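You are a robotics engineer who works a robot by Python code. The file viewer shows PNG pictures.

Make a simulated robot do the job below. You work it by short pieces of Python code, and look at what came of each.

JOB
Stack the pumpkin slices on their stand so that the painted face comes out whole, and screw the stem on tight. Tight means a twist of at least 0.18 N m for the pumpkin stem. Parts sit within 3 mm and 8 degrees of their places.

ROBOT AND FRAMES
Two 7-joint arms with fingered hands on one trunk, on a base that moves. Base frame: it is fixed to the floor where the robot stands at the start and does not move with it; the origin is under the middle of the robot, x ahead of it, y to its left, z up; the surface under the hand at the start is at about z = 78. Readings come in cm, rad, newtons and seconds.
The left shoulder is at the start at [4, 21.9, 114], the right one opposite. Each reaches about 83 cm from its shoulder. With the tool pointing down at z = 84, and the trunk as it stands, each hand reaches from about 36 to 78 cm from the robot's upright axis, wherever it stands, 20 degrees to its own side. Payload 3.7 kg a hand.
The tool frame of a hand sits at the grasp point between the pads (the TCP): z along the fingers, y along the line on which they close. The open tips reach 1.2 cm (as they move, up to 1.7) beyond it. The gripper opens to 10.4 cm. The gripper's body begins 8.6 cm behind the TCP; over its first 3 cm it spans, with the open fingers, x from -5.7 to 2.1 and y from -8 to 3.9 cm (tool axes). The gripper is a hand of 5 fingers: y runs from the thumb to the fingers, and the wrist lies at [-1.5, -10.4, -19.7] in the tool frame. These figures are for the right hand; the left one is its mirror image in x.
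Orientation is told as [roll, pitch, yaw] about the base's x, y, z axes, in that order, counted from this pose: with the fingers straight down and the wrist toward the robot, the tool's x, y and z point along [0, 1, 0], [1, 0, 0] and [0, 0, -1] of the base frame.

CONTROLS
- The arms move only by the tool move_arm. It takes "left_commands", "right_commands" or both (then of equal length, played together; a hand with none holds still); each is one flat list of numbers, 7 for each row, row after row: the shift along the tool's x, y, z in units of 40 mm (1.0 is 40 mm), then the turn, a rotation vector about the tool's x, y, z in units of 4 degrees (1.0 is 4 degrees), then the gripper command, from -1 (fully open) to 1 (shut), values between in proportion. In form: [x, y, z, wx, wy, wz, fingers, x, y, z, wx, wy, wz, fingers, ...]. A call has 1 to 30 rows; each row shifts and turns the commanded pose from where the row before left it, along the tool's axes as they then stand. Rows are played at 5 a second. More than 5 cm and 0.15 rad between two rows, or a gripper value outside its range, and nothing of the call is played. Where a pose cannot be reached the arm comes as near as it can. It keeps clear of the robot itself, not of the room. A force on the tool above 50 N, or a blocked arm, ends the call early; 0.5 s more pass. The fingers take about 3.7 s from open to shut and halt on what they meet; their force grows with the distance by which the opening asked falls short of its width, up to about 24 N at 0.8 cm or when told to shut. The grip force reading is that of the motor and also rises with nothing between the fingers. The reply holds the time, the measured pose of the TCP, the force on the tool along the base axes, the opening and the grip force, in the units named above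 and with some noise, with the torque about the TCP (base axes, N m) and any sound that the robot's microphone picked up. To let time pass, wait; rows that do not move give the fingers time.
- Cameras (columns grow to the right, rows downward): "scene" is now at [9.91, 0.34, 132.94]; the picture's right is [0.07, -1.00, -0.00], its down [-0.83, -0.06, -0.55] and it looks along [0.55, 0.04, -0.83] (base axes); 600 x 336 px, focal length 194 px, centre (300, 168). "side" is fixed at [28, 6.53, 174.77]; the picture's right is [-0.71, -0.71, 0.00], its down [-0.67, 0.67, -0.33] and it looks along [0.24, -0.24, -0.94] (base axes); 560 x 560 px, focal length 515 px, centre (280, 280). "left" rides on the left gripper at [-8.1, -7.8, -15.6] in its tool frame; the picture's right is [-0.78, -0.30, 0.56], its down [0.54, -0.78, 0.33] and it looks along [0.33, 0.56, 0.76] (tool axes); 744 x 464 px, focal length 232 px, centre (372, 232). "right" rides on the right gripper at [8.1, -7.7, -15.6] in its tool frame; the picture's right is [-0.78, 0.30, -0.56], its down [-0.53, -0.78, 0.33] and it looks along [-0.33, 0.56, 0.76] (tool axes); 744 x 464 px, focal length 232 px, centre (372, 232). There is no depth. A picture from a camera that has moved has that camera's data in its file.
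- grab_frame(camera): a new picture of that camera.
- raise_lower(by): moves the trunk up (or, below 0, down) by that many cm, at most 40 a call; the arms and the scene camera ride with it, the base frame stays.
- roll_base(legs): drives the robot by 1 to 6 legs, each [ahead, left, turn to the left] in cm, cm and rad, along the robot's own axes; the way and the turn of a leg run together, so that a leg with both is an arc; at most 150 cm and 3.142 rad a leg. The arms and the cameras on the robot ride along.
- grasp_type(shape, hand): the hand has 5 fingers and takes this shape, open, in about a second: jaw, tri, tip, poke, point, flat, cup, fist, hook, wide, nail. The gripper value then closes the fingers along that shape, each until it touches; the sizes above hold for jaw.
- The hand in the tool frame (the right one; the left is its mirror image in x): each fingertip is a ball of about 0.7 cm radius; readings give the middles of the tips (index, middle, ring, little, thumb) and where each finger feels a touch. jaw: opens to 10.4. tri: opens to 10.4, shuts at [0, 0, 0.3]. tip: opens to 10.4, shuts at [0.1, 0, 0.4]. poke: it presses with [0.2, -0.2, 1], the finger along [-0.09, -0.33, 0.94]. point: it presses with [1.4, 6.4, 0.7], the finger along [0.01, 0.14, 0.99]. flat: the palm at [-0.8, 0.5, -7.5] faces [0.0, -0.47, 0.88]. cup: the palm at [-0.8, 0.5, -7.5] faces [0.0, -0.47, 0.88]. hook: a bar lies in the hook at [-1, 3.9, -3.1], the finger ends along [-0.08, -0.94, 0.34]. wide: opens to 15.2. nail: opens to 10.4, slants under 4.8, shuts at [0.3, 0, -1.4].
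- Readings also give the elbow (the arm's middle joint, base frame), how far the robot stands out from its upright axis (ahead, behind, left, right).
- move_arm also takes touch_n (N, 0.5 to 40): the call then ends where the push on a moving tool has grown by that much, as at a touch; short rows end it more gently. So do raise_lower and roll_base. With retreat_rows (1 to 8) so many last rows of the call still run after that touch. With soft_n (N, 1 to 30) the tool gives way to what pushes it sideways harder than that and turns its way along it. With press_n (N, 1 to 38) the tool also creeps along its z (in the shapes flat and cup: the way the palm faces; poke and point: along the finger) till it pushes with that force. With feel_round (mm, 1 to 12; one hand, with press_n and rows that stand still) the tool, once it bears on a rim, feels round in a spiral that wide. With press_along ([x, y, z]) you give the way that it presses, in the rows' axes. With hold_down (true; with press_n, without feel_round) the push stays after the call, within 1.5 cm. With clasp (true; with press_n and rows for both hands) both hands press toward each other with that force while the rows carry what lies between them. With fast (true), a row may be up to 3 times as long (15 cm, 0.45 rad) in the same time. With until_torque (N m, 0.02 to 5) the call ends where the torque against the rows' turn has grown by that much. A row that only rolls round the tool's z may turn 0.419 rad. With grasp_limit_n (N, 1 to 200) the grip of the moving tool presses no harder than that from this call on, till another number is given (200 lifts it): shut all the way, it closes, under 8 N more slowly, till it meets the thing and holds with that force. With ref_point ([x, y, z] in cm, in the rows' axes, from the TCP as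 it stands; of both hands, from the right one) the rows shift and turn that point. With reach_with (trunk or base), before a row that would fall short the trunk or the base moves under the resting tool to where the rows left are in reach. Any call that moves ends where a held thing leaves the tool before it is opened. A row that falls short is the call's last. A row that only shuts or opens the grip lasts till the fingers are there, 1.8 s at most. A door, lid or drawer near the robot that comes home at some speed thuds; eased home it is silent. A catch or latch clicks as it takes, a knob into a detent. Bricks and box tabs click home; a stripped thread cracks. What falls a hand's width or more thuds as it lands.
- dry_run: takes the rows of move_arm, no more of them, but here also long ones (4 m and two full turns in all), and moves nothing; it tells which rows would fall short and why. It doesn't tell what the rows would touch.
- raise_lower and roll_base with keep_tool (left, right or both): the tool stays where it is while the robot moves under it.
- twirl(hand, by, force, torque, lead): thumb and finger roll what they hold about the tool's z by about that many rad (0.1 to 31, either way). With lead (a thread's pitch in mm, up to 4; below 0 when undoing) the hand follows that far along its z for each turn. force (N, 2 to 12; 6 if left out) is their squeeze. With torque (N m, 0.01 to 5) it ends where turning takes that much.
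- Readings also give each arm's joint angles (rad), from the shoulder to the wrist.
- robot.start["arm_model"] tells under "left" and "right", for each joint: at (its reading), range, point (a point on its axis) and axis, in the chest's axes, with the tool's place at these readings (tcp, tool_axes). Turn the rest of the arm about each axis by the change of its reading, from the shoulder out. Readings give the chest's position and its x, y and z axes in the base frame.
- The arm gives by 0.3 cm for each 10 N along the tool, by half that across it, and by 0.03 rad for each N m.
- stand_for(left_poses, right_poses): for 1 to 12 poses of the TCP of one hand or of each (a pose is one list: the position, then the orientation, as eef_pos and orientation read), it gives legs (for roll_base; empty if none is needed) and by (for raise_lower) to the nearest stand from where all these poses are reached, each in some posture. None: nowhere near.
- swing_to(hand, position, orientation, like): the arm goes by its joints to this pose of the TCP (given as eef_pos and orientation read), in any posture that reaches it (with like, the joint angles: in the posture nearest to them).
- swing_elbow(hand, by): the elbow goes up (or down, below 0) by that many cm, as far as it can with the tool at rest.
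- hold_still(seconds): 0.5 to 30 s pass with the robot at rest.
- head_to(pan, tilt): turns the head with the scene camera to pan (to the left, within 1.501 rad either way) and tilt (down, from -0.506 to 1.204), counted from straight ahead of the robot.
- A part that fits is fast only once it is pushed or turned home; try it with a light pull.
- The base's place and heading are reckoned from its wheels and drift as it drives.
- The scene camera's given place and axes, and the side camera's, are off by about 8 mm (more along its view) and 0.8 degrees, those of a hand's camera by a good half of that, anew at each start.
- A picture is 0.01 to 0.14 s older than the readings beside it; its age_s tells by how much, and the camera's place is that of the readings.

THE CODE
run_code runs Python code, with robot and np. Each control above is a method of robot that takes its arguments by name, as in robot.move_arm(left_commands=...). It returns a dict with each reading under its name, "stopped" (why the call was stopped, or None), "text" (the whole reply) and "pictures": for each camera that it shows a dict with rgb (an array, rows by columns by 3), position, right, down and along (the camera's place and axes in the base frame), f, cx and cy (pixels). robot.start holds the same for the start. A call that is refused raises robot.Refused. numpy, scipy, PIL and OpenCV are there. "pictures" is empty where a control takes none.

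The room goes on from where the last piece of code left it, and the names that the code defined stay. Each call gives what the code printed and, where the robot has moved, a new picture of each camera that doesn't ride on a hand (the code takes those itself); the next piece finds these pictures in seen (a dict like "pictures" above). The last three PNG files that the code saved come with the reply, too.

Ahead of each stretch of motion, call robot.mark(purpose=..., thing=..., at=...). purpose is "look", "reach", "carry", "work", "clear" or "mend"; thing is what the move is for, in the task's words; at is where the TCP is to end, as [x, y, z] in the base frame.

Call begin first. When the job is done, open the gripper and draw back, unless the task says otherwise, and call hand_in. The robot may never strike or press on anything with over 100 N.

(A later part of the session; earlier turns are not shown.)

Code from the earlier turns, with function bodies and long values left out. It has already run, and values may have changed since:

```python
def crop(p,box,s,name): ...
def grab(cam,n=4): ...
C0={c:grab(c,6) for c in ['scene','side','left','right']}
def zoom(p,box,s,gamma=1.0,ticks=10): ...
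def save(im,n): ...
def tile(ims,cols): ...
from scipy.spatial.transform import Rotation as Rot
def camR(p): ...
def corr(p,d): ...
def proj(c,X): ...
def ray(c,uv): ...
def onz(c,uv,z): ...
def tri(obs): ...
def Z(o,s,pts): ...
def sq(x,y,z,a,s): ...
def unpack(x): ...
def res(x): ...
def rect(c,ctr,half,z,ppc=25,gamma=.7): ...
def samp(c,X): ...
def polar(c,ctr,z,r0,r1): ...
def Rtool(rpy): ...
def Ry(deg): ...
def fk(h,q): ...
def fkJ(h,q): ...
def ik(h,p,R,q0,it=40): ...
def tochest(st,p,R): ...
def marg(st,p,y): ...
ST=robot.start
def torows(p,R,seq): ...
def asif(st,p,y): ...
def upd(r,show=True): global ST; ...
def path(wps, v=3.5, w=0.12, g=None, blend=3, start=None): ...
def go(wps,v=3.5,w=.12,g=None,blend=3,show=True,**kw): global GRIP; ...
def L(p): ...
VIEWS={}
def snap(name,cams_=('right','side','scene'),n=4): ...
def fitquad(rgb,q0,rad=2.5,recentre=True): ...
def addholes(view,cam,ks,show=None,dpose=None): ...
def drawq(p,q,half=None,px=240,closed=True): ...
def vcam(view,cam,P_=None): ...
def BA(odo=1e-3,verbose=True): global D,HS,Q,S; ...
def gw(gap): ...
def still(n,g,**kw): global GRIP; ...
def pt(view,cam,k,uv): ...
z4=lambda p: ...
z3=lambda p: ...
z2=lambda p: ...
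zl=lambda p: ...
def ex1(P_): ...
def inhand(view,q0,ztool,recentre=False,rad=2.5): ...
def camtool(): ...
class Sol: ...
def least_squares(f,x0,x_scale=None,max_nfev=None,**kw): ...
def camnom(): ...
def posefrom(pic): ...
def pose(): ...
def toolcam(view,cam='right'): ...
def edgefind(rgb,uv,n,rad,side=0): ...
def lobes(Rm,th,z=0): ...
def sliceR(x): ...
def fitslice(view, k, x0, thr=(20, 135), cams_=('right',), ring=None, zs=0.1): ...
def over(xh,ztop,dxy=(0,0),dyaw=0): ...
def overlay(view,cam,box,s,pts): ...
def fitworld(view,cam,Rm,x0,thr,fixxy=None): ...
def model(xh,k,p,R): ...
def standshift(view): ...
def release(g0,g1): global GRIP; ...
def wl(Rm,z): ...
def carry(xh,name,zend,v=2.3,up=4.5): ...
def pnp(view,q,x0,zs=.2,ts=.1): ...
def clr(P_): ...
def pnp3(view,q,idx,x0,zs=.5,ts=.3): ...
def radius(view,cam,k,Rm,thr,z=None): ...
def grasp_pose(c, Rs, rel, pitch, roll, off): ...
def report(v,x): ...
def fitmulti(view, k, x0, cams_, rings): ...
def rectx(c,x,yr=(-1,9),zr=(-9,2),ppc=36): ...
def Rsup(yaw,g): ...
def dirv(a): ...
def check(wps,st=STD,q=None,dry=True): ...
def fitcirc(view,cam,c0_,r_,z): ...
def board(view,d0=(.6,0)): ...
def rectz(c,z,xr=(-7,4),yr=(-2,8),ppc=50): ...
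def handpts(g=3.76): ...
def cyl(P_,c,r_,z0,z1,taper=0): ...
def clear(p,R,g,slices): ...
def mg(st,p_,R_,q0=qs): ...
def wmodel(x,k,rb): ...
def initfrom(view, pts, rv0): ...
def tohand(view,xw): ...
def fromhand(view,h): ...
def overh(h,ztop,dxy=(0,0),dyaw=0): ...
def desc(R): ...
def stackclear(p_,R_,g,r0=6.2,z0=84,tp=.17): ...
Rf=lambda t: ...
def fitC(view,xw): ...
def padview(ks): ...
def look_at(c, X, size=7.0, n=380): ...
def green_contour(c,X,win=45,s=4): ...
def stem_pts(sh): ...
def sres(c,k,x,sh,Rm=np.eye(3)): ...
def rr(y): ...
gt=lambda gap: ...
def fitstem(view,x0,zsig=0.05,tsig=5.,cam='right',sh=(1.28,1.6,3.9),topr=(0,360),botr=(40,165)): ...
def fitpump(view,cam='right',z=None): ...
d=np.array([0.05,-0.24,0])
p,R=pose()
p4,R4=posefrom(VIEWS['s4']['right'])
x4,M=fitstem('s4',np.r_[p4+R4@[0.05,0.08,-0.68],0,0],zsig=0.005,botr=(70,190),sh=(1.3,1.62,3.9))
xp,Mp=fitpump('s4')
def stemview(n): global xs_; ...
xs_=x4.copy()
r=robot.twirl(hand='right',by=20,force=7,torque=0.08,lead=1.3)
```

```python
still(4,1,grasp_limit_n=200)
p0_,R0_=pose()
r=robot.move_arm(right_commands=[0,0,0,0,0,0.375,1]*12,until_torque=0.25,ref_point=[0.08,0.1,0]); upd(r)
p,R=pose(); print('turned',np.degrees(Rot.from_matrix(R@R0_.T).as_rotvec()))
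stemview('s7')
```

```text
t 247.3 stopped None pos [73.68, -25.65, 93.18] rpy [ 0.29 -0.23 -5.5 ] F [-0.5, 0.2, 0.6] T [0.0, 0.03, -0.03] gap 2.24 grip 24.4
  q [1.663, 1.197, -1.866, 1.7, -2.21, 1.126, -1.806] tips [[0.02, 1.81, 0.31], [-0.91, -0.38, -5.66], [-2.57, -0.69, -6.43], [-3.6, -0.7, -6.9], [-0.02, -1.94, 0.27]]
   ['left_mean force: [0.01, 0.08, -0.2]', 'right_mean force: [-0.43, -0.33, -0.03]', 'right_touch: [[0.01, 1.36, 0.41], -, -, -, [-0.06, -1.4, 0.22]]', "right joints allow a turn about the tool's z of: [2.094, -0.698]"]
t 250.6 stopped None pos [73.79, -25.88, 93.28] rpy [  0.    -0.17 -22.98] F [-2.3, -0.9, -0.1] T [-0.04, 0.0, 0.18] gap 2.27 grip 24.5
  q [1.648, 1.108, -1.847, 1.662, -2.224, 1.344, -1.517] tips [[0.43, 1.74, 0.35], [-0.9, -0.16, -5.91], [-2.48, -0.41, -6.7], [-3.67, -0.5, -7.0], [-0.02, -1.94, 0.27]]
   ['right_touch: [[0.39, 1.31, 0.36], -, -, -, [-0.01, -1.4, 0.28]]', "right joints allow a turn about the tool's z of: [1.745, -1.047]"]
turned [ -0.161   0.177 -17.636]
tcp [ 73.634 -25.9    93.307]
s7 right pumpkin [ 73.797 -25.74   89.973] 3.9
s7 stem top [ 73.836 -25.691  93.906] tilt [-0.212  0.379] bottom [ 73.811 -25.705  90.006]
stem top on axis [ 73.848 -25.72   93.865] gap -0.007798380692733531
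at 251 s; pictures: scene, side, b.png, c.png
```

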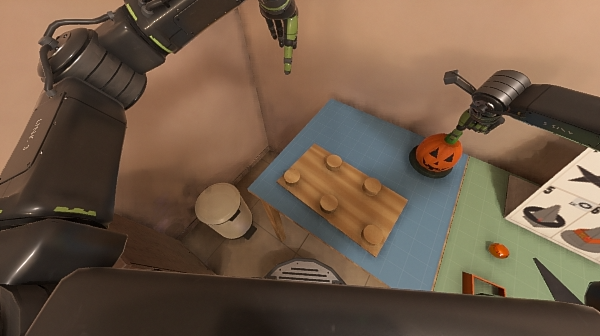

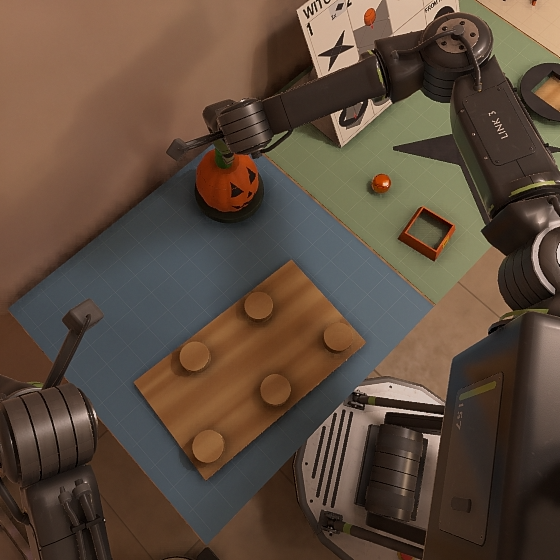

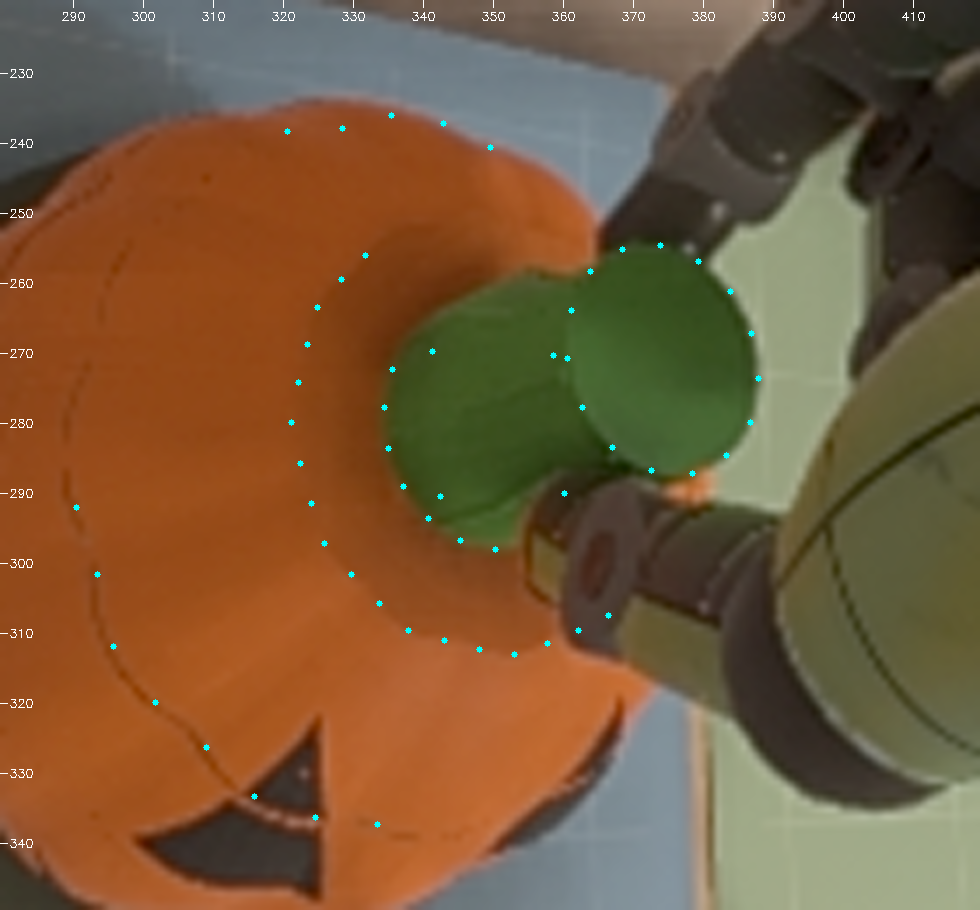

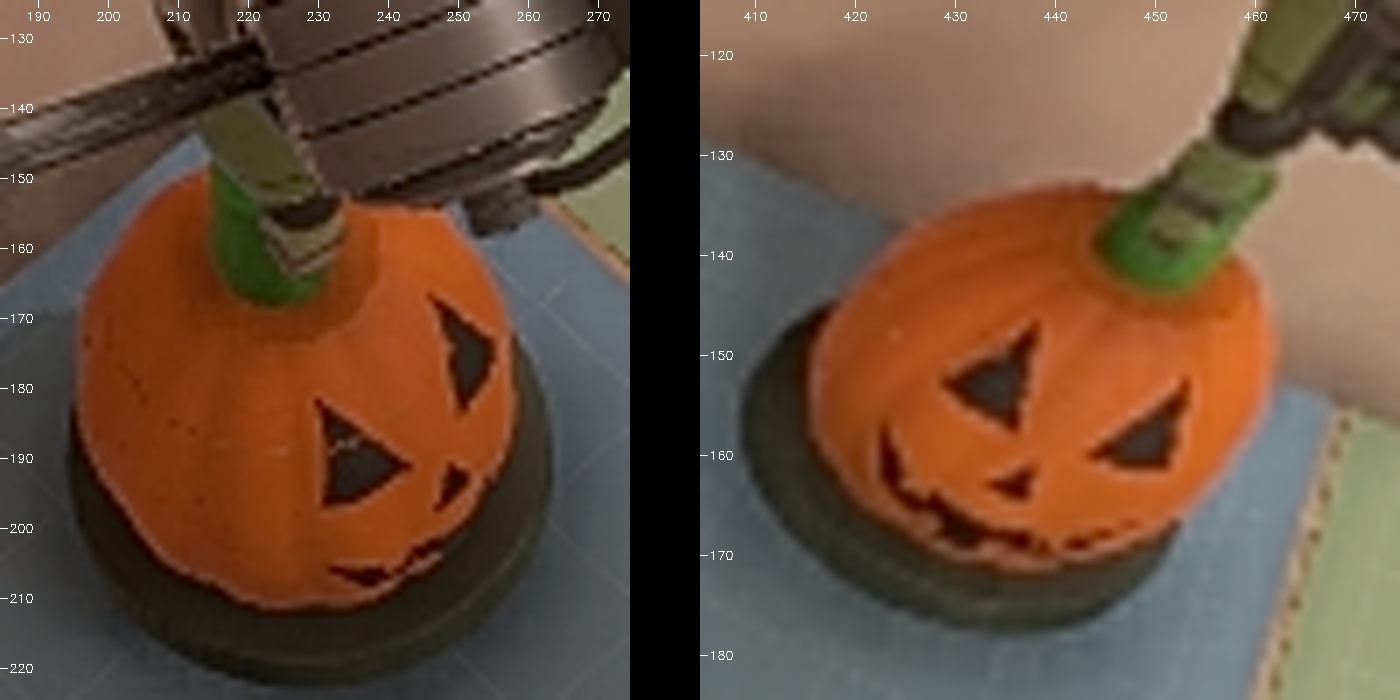

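```python
g=robot.grab_frame(camera='right'); print([k for k in g if 'torque' in k or 'force' in k])
r=robot.move_arm(right_commands=[0,0,0,0,0,0.375,1]*9,until_torque=0.09,ref_point=[0.15,0.05,0]); upd(r)
p,R=pose(); print('turned',np.degrees(Rot.from_matrix(R@R0_.T).as_rotvec()))
stemview('s8')
```

```text
[]
t 253.0 stopped stopped in row 9 (right hand): the torque grew by the amount asked; the commanded pose is now the measured one pos [73.6, -25.76, 93.33] rpy [  0.46  -0.11 -34.72] F [-0.2, -1.0, 0.7] T [0.01, 0.06, 0.26] gap 2.13 grip 23.8
  q [1.634, 1.045, -1.831, 1.613, -2.197, 1.471, -1.346] tips [[0.11, 1.81, 0.49], [-0.9, -0.16, -5.91], [-2.48, -0.41, -6.7], [-3.67, -0.5, -7.0], [0.52, -1.85, 0.29]]
   ['right_touch: [[0.06, 1.38, 0.36], -, -, -, [0.5, -1.43, 0.33]]', "right joints allow a turn about the tool's z of: [1.571, -1.222]", 'stopped in row 9 (right hand): the torque grew by the amount asked; the commanded pose is now the measured one']
turned [  0.214   0.159 -29.204]
tcp [ 73.679 -25.762  93.287]
s8 right pumpkin [ 73.894 -25.716  89.973] 3.8
s8 stem top [ 73.917 -25.707  93.865] tilt [0.232 0.33 ] bottom [ 73.895 -25.692  89.965]
stem top on axis [ 73.918 -25.712  93.859] gap -0.014625385655136824
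at 253 s; pictures: scene, side, b.png, c.png
```

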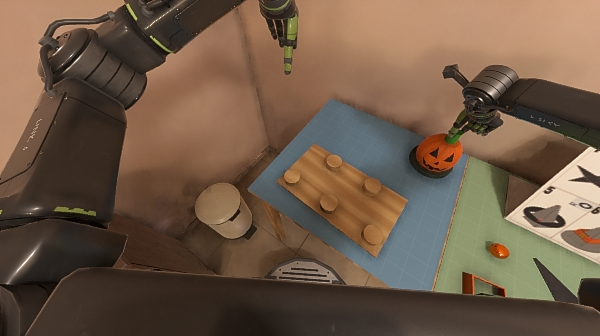

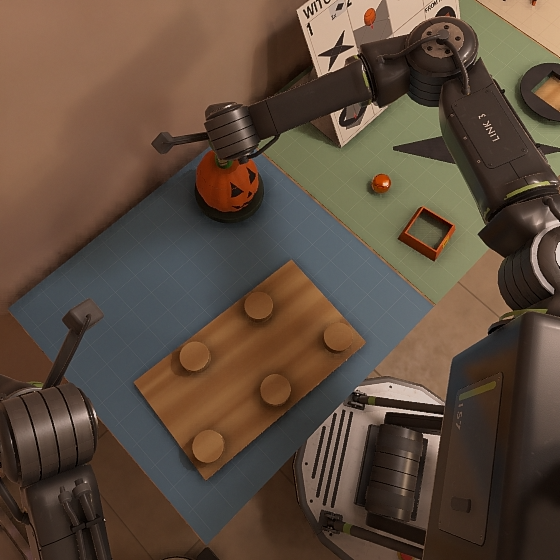

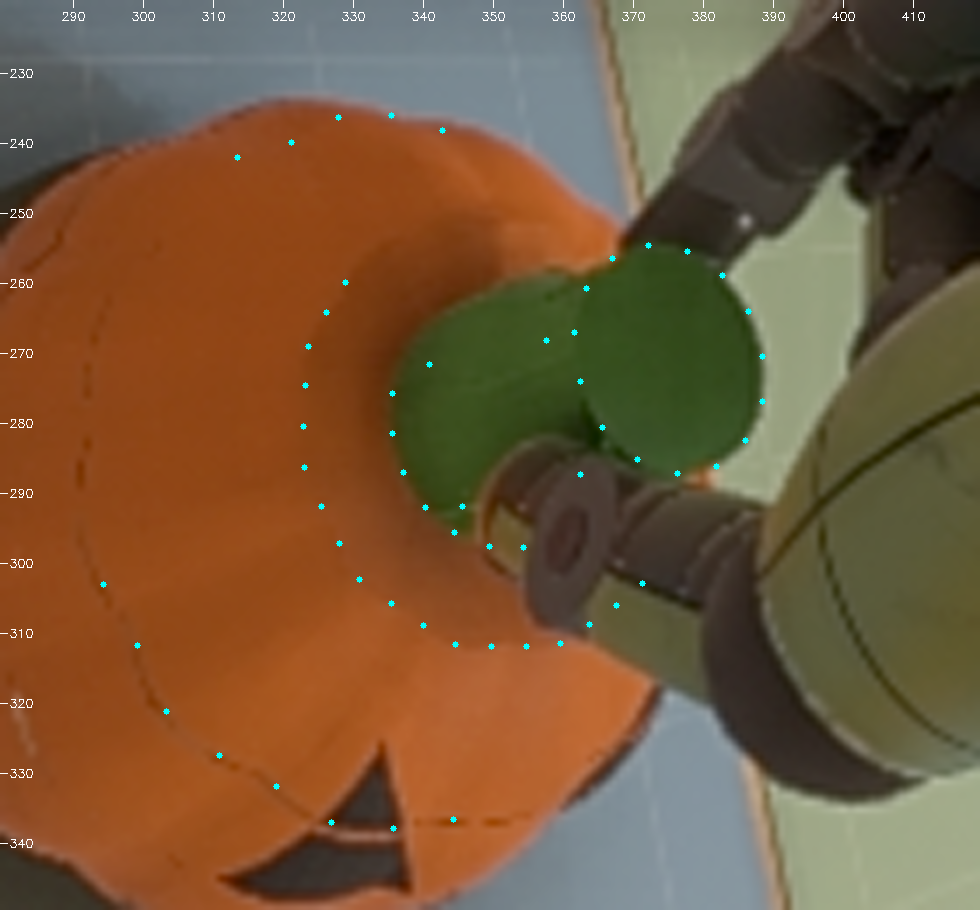

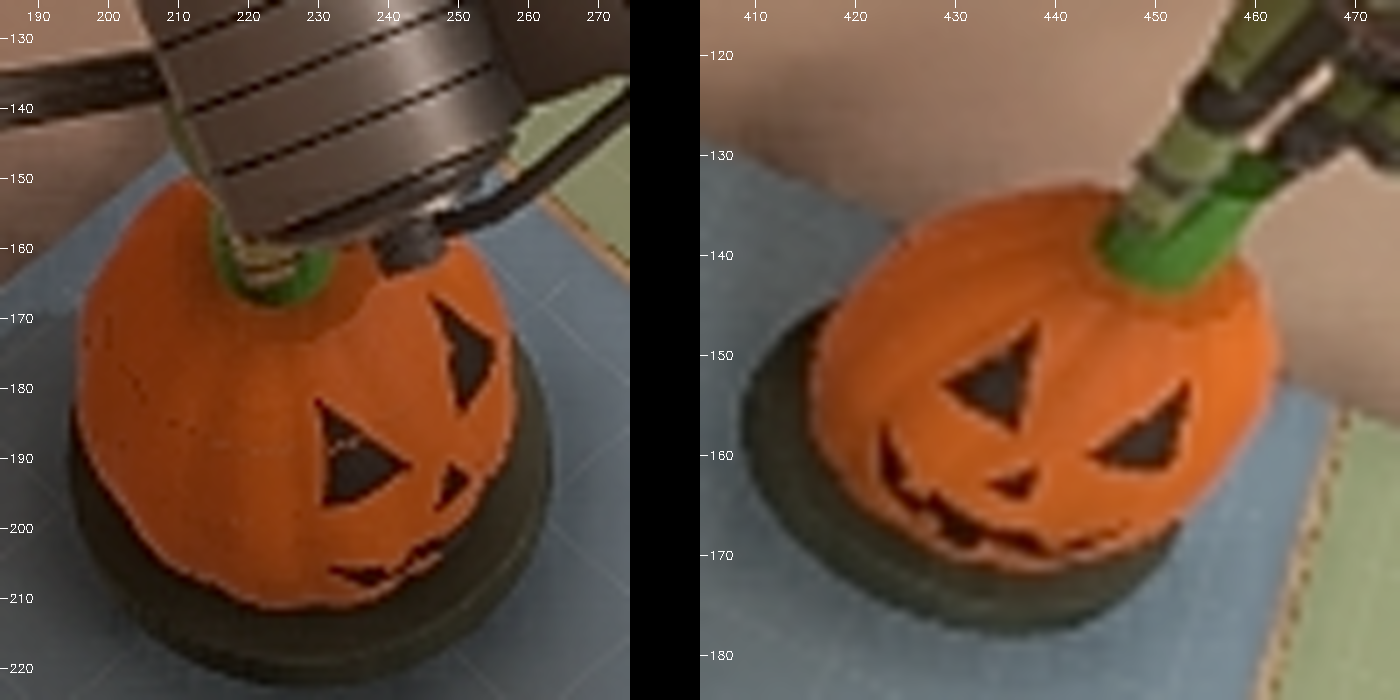

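```python
r=robot.hold_still(seconds=0.5); upd(r); tz=r['right_torque'][2]; print('twist',tz,[k for k in r if 'sound' in k])
if tz>=0.225:
    p,R=pose(); end=np.array([60.,-25.,104.])
    robot.mark(purpose='clear',thing='pumpkin stem',at=[60,-25,104])
    wps=[(p+[0,0,4.0],R),(end,Ry(-15))]
    print(robot.dry_run(right_commands=torows(p,R,[(a,b,0) for a,b in wps]))['text'].split('\n')[0])
    still(1,gt(5.0))
    if ST['right_finger_gap']>3.6:
        go(wps,v=2.2,w=.08,g=-1,blend=3)
    snap('end')
    save(zoom(VIEWS['end']['right'],(200,90,480,330),4,.8,20),'b.png')
    save(tile([zoom(VIEWS['end']['side'],(185,125,275,225),7,.8),zoom(VIEWS['end']['scene'],(405,115,475,185),10,.8)],2),'c.png')
```

```text
t 253.5 stopped None pos [73.6, -25.76, 93.32] rpy [  0.46  -0.11 -34.72] F [0.9, 0.9, 0.4] T [0.03, 0.01, 0.24] gap 2.16 grip 24.5
  q [1.634, 1.045, -1.831, 1.613, -2.196, 1.471, -1.344] tips [[0.11, 1.81, 0.49], [-0.9, -0.16, -5.91], [-2.48, -0.41, -6.7], [-3.67, -0.5, -7.0], [0.52, -1.85, 0.29]]
   ['left_mean force: [0.32, -0.04, -0.02]', 'right_mean force: [0.23, -0.47, 0.87]', 'right_touch: [[0.08, 1.39, 0.46], -, -, -, [0.51, -1.45, 0.24]]']
twist 0.24 []
every row is in reach
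t 255.0 stopped None pos [73.57, -25.81, 93.28] rpy [  0.34  -0.11 -35.12] F [0.4, 0.3, 0.5] T [-0.03, 0.01, 0.01] gap 4.96 grip 0.1
  q [1.632, 1.044, -1.831, 1.611, -2.196, 1.477, -1.339] tips [[-0.01, 3.19, 0.37], [-0.9, -0.38, -4.89], [-2.5, -0.85, -5.64], [-3.61, -0.97, -6.37], [-0.07, -3.26, 0.31]]
   ['left_mean force: [-0.16, 0.07, 0.03]', 'right_mean force: [0.26, 0.15, 0.33]', "right joints allow a turn about the tool's z of: [1.571, -1.222]"]
t 257.6 stopped None pos [60.22, -25.03, 104.22] rpy [  0.23  -0.34 -14.95] F [-0.6, -0.5, 0.9] T [-0.02, -0.03, 0.01] gap 9.8 grip 0.1
  q [1.857, 1.304, -1.684, 2.225, -2.068, 1.719, -1.508] tips [[0.0, 5.94, 0.19], [-0.9, -0.38, -4.89], [-2.5, -0.75, -5.54], [-3.64, -0.75, -6.22], [0.01, -5.95, 0.22]]
   ["right joints allow a turn about the tool's z of: [4.887, -1.047]"]
at 262 s; pictures: scene, side, b.png, c.png
```

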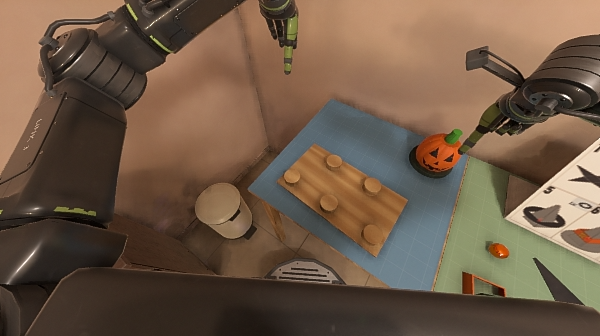

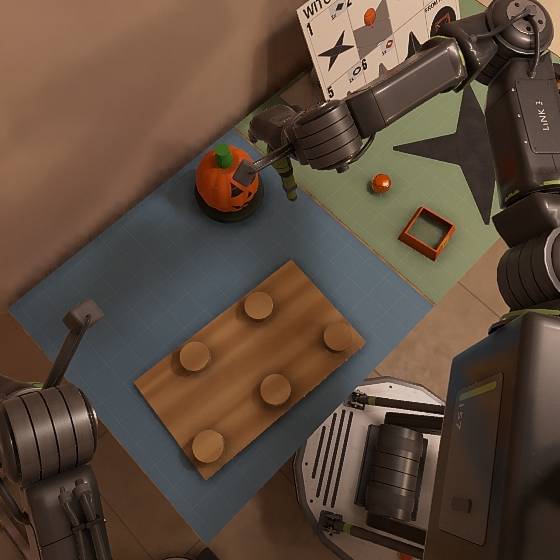

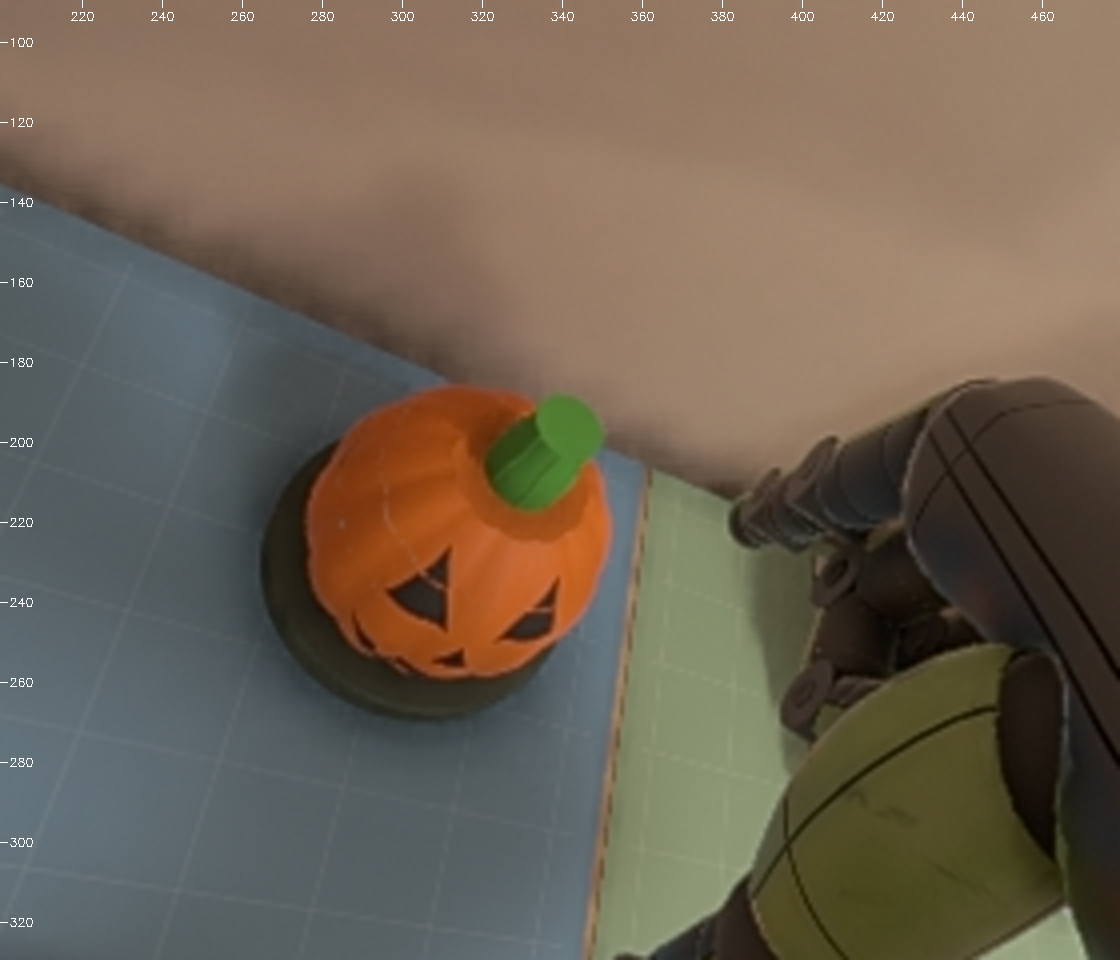

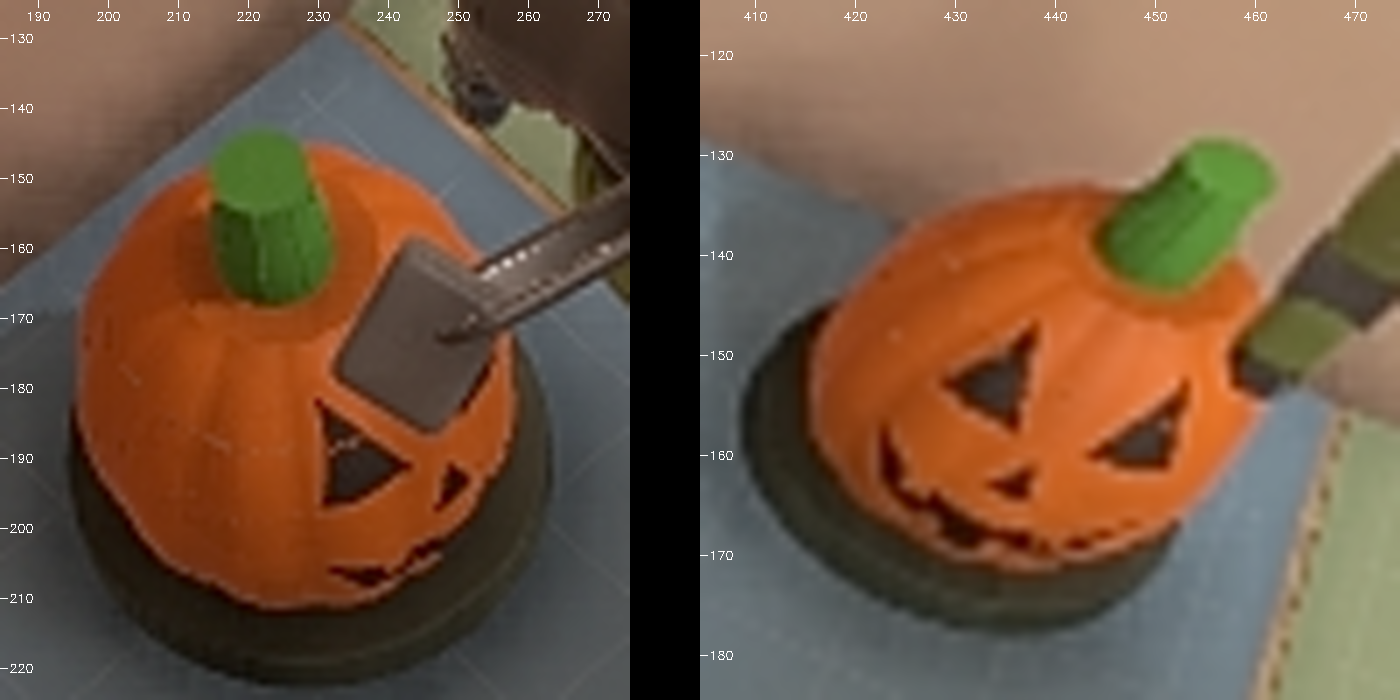

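```python
save(tile([C0['side']['rgb'],VIEWS['end']['side']['rgb']],2),'a.png')
ims=[look_at(vcam(v,cm),np.array([73.9,-25.6,85.5]),19,500)[0] for v,cm in (('c6','right'),('end','scene'),('end','right'))]
save(tile(ims,3),'b.png'); print(standshift('end')); fitpump('end')
```

```text
[0.018 0.088]
end right pumpkin [ 73.819 -25.556  89.97 ] 3.7
at 262 s; pictures: a.png, b.png
```

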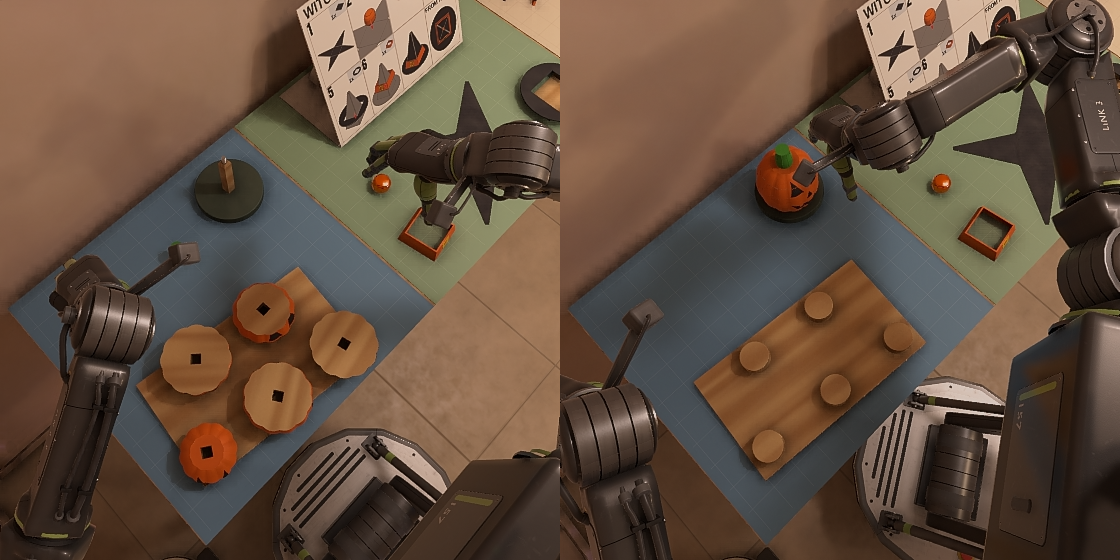

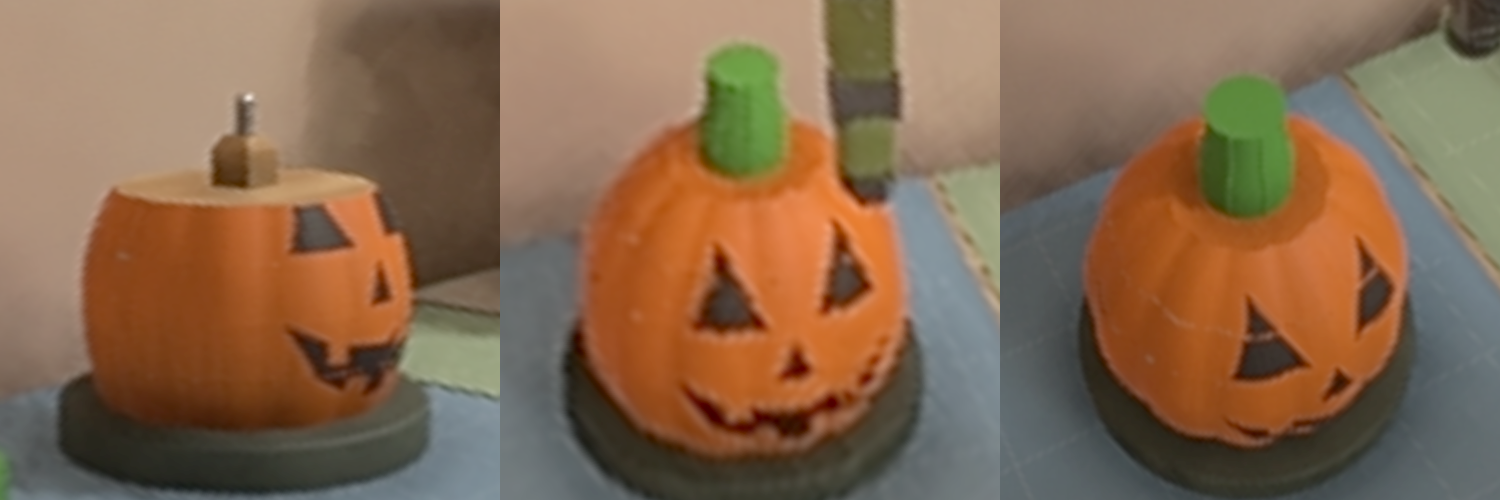

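Request:
hand_in()

```text
Handed in.
```

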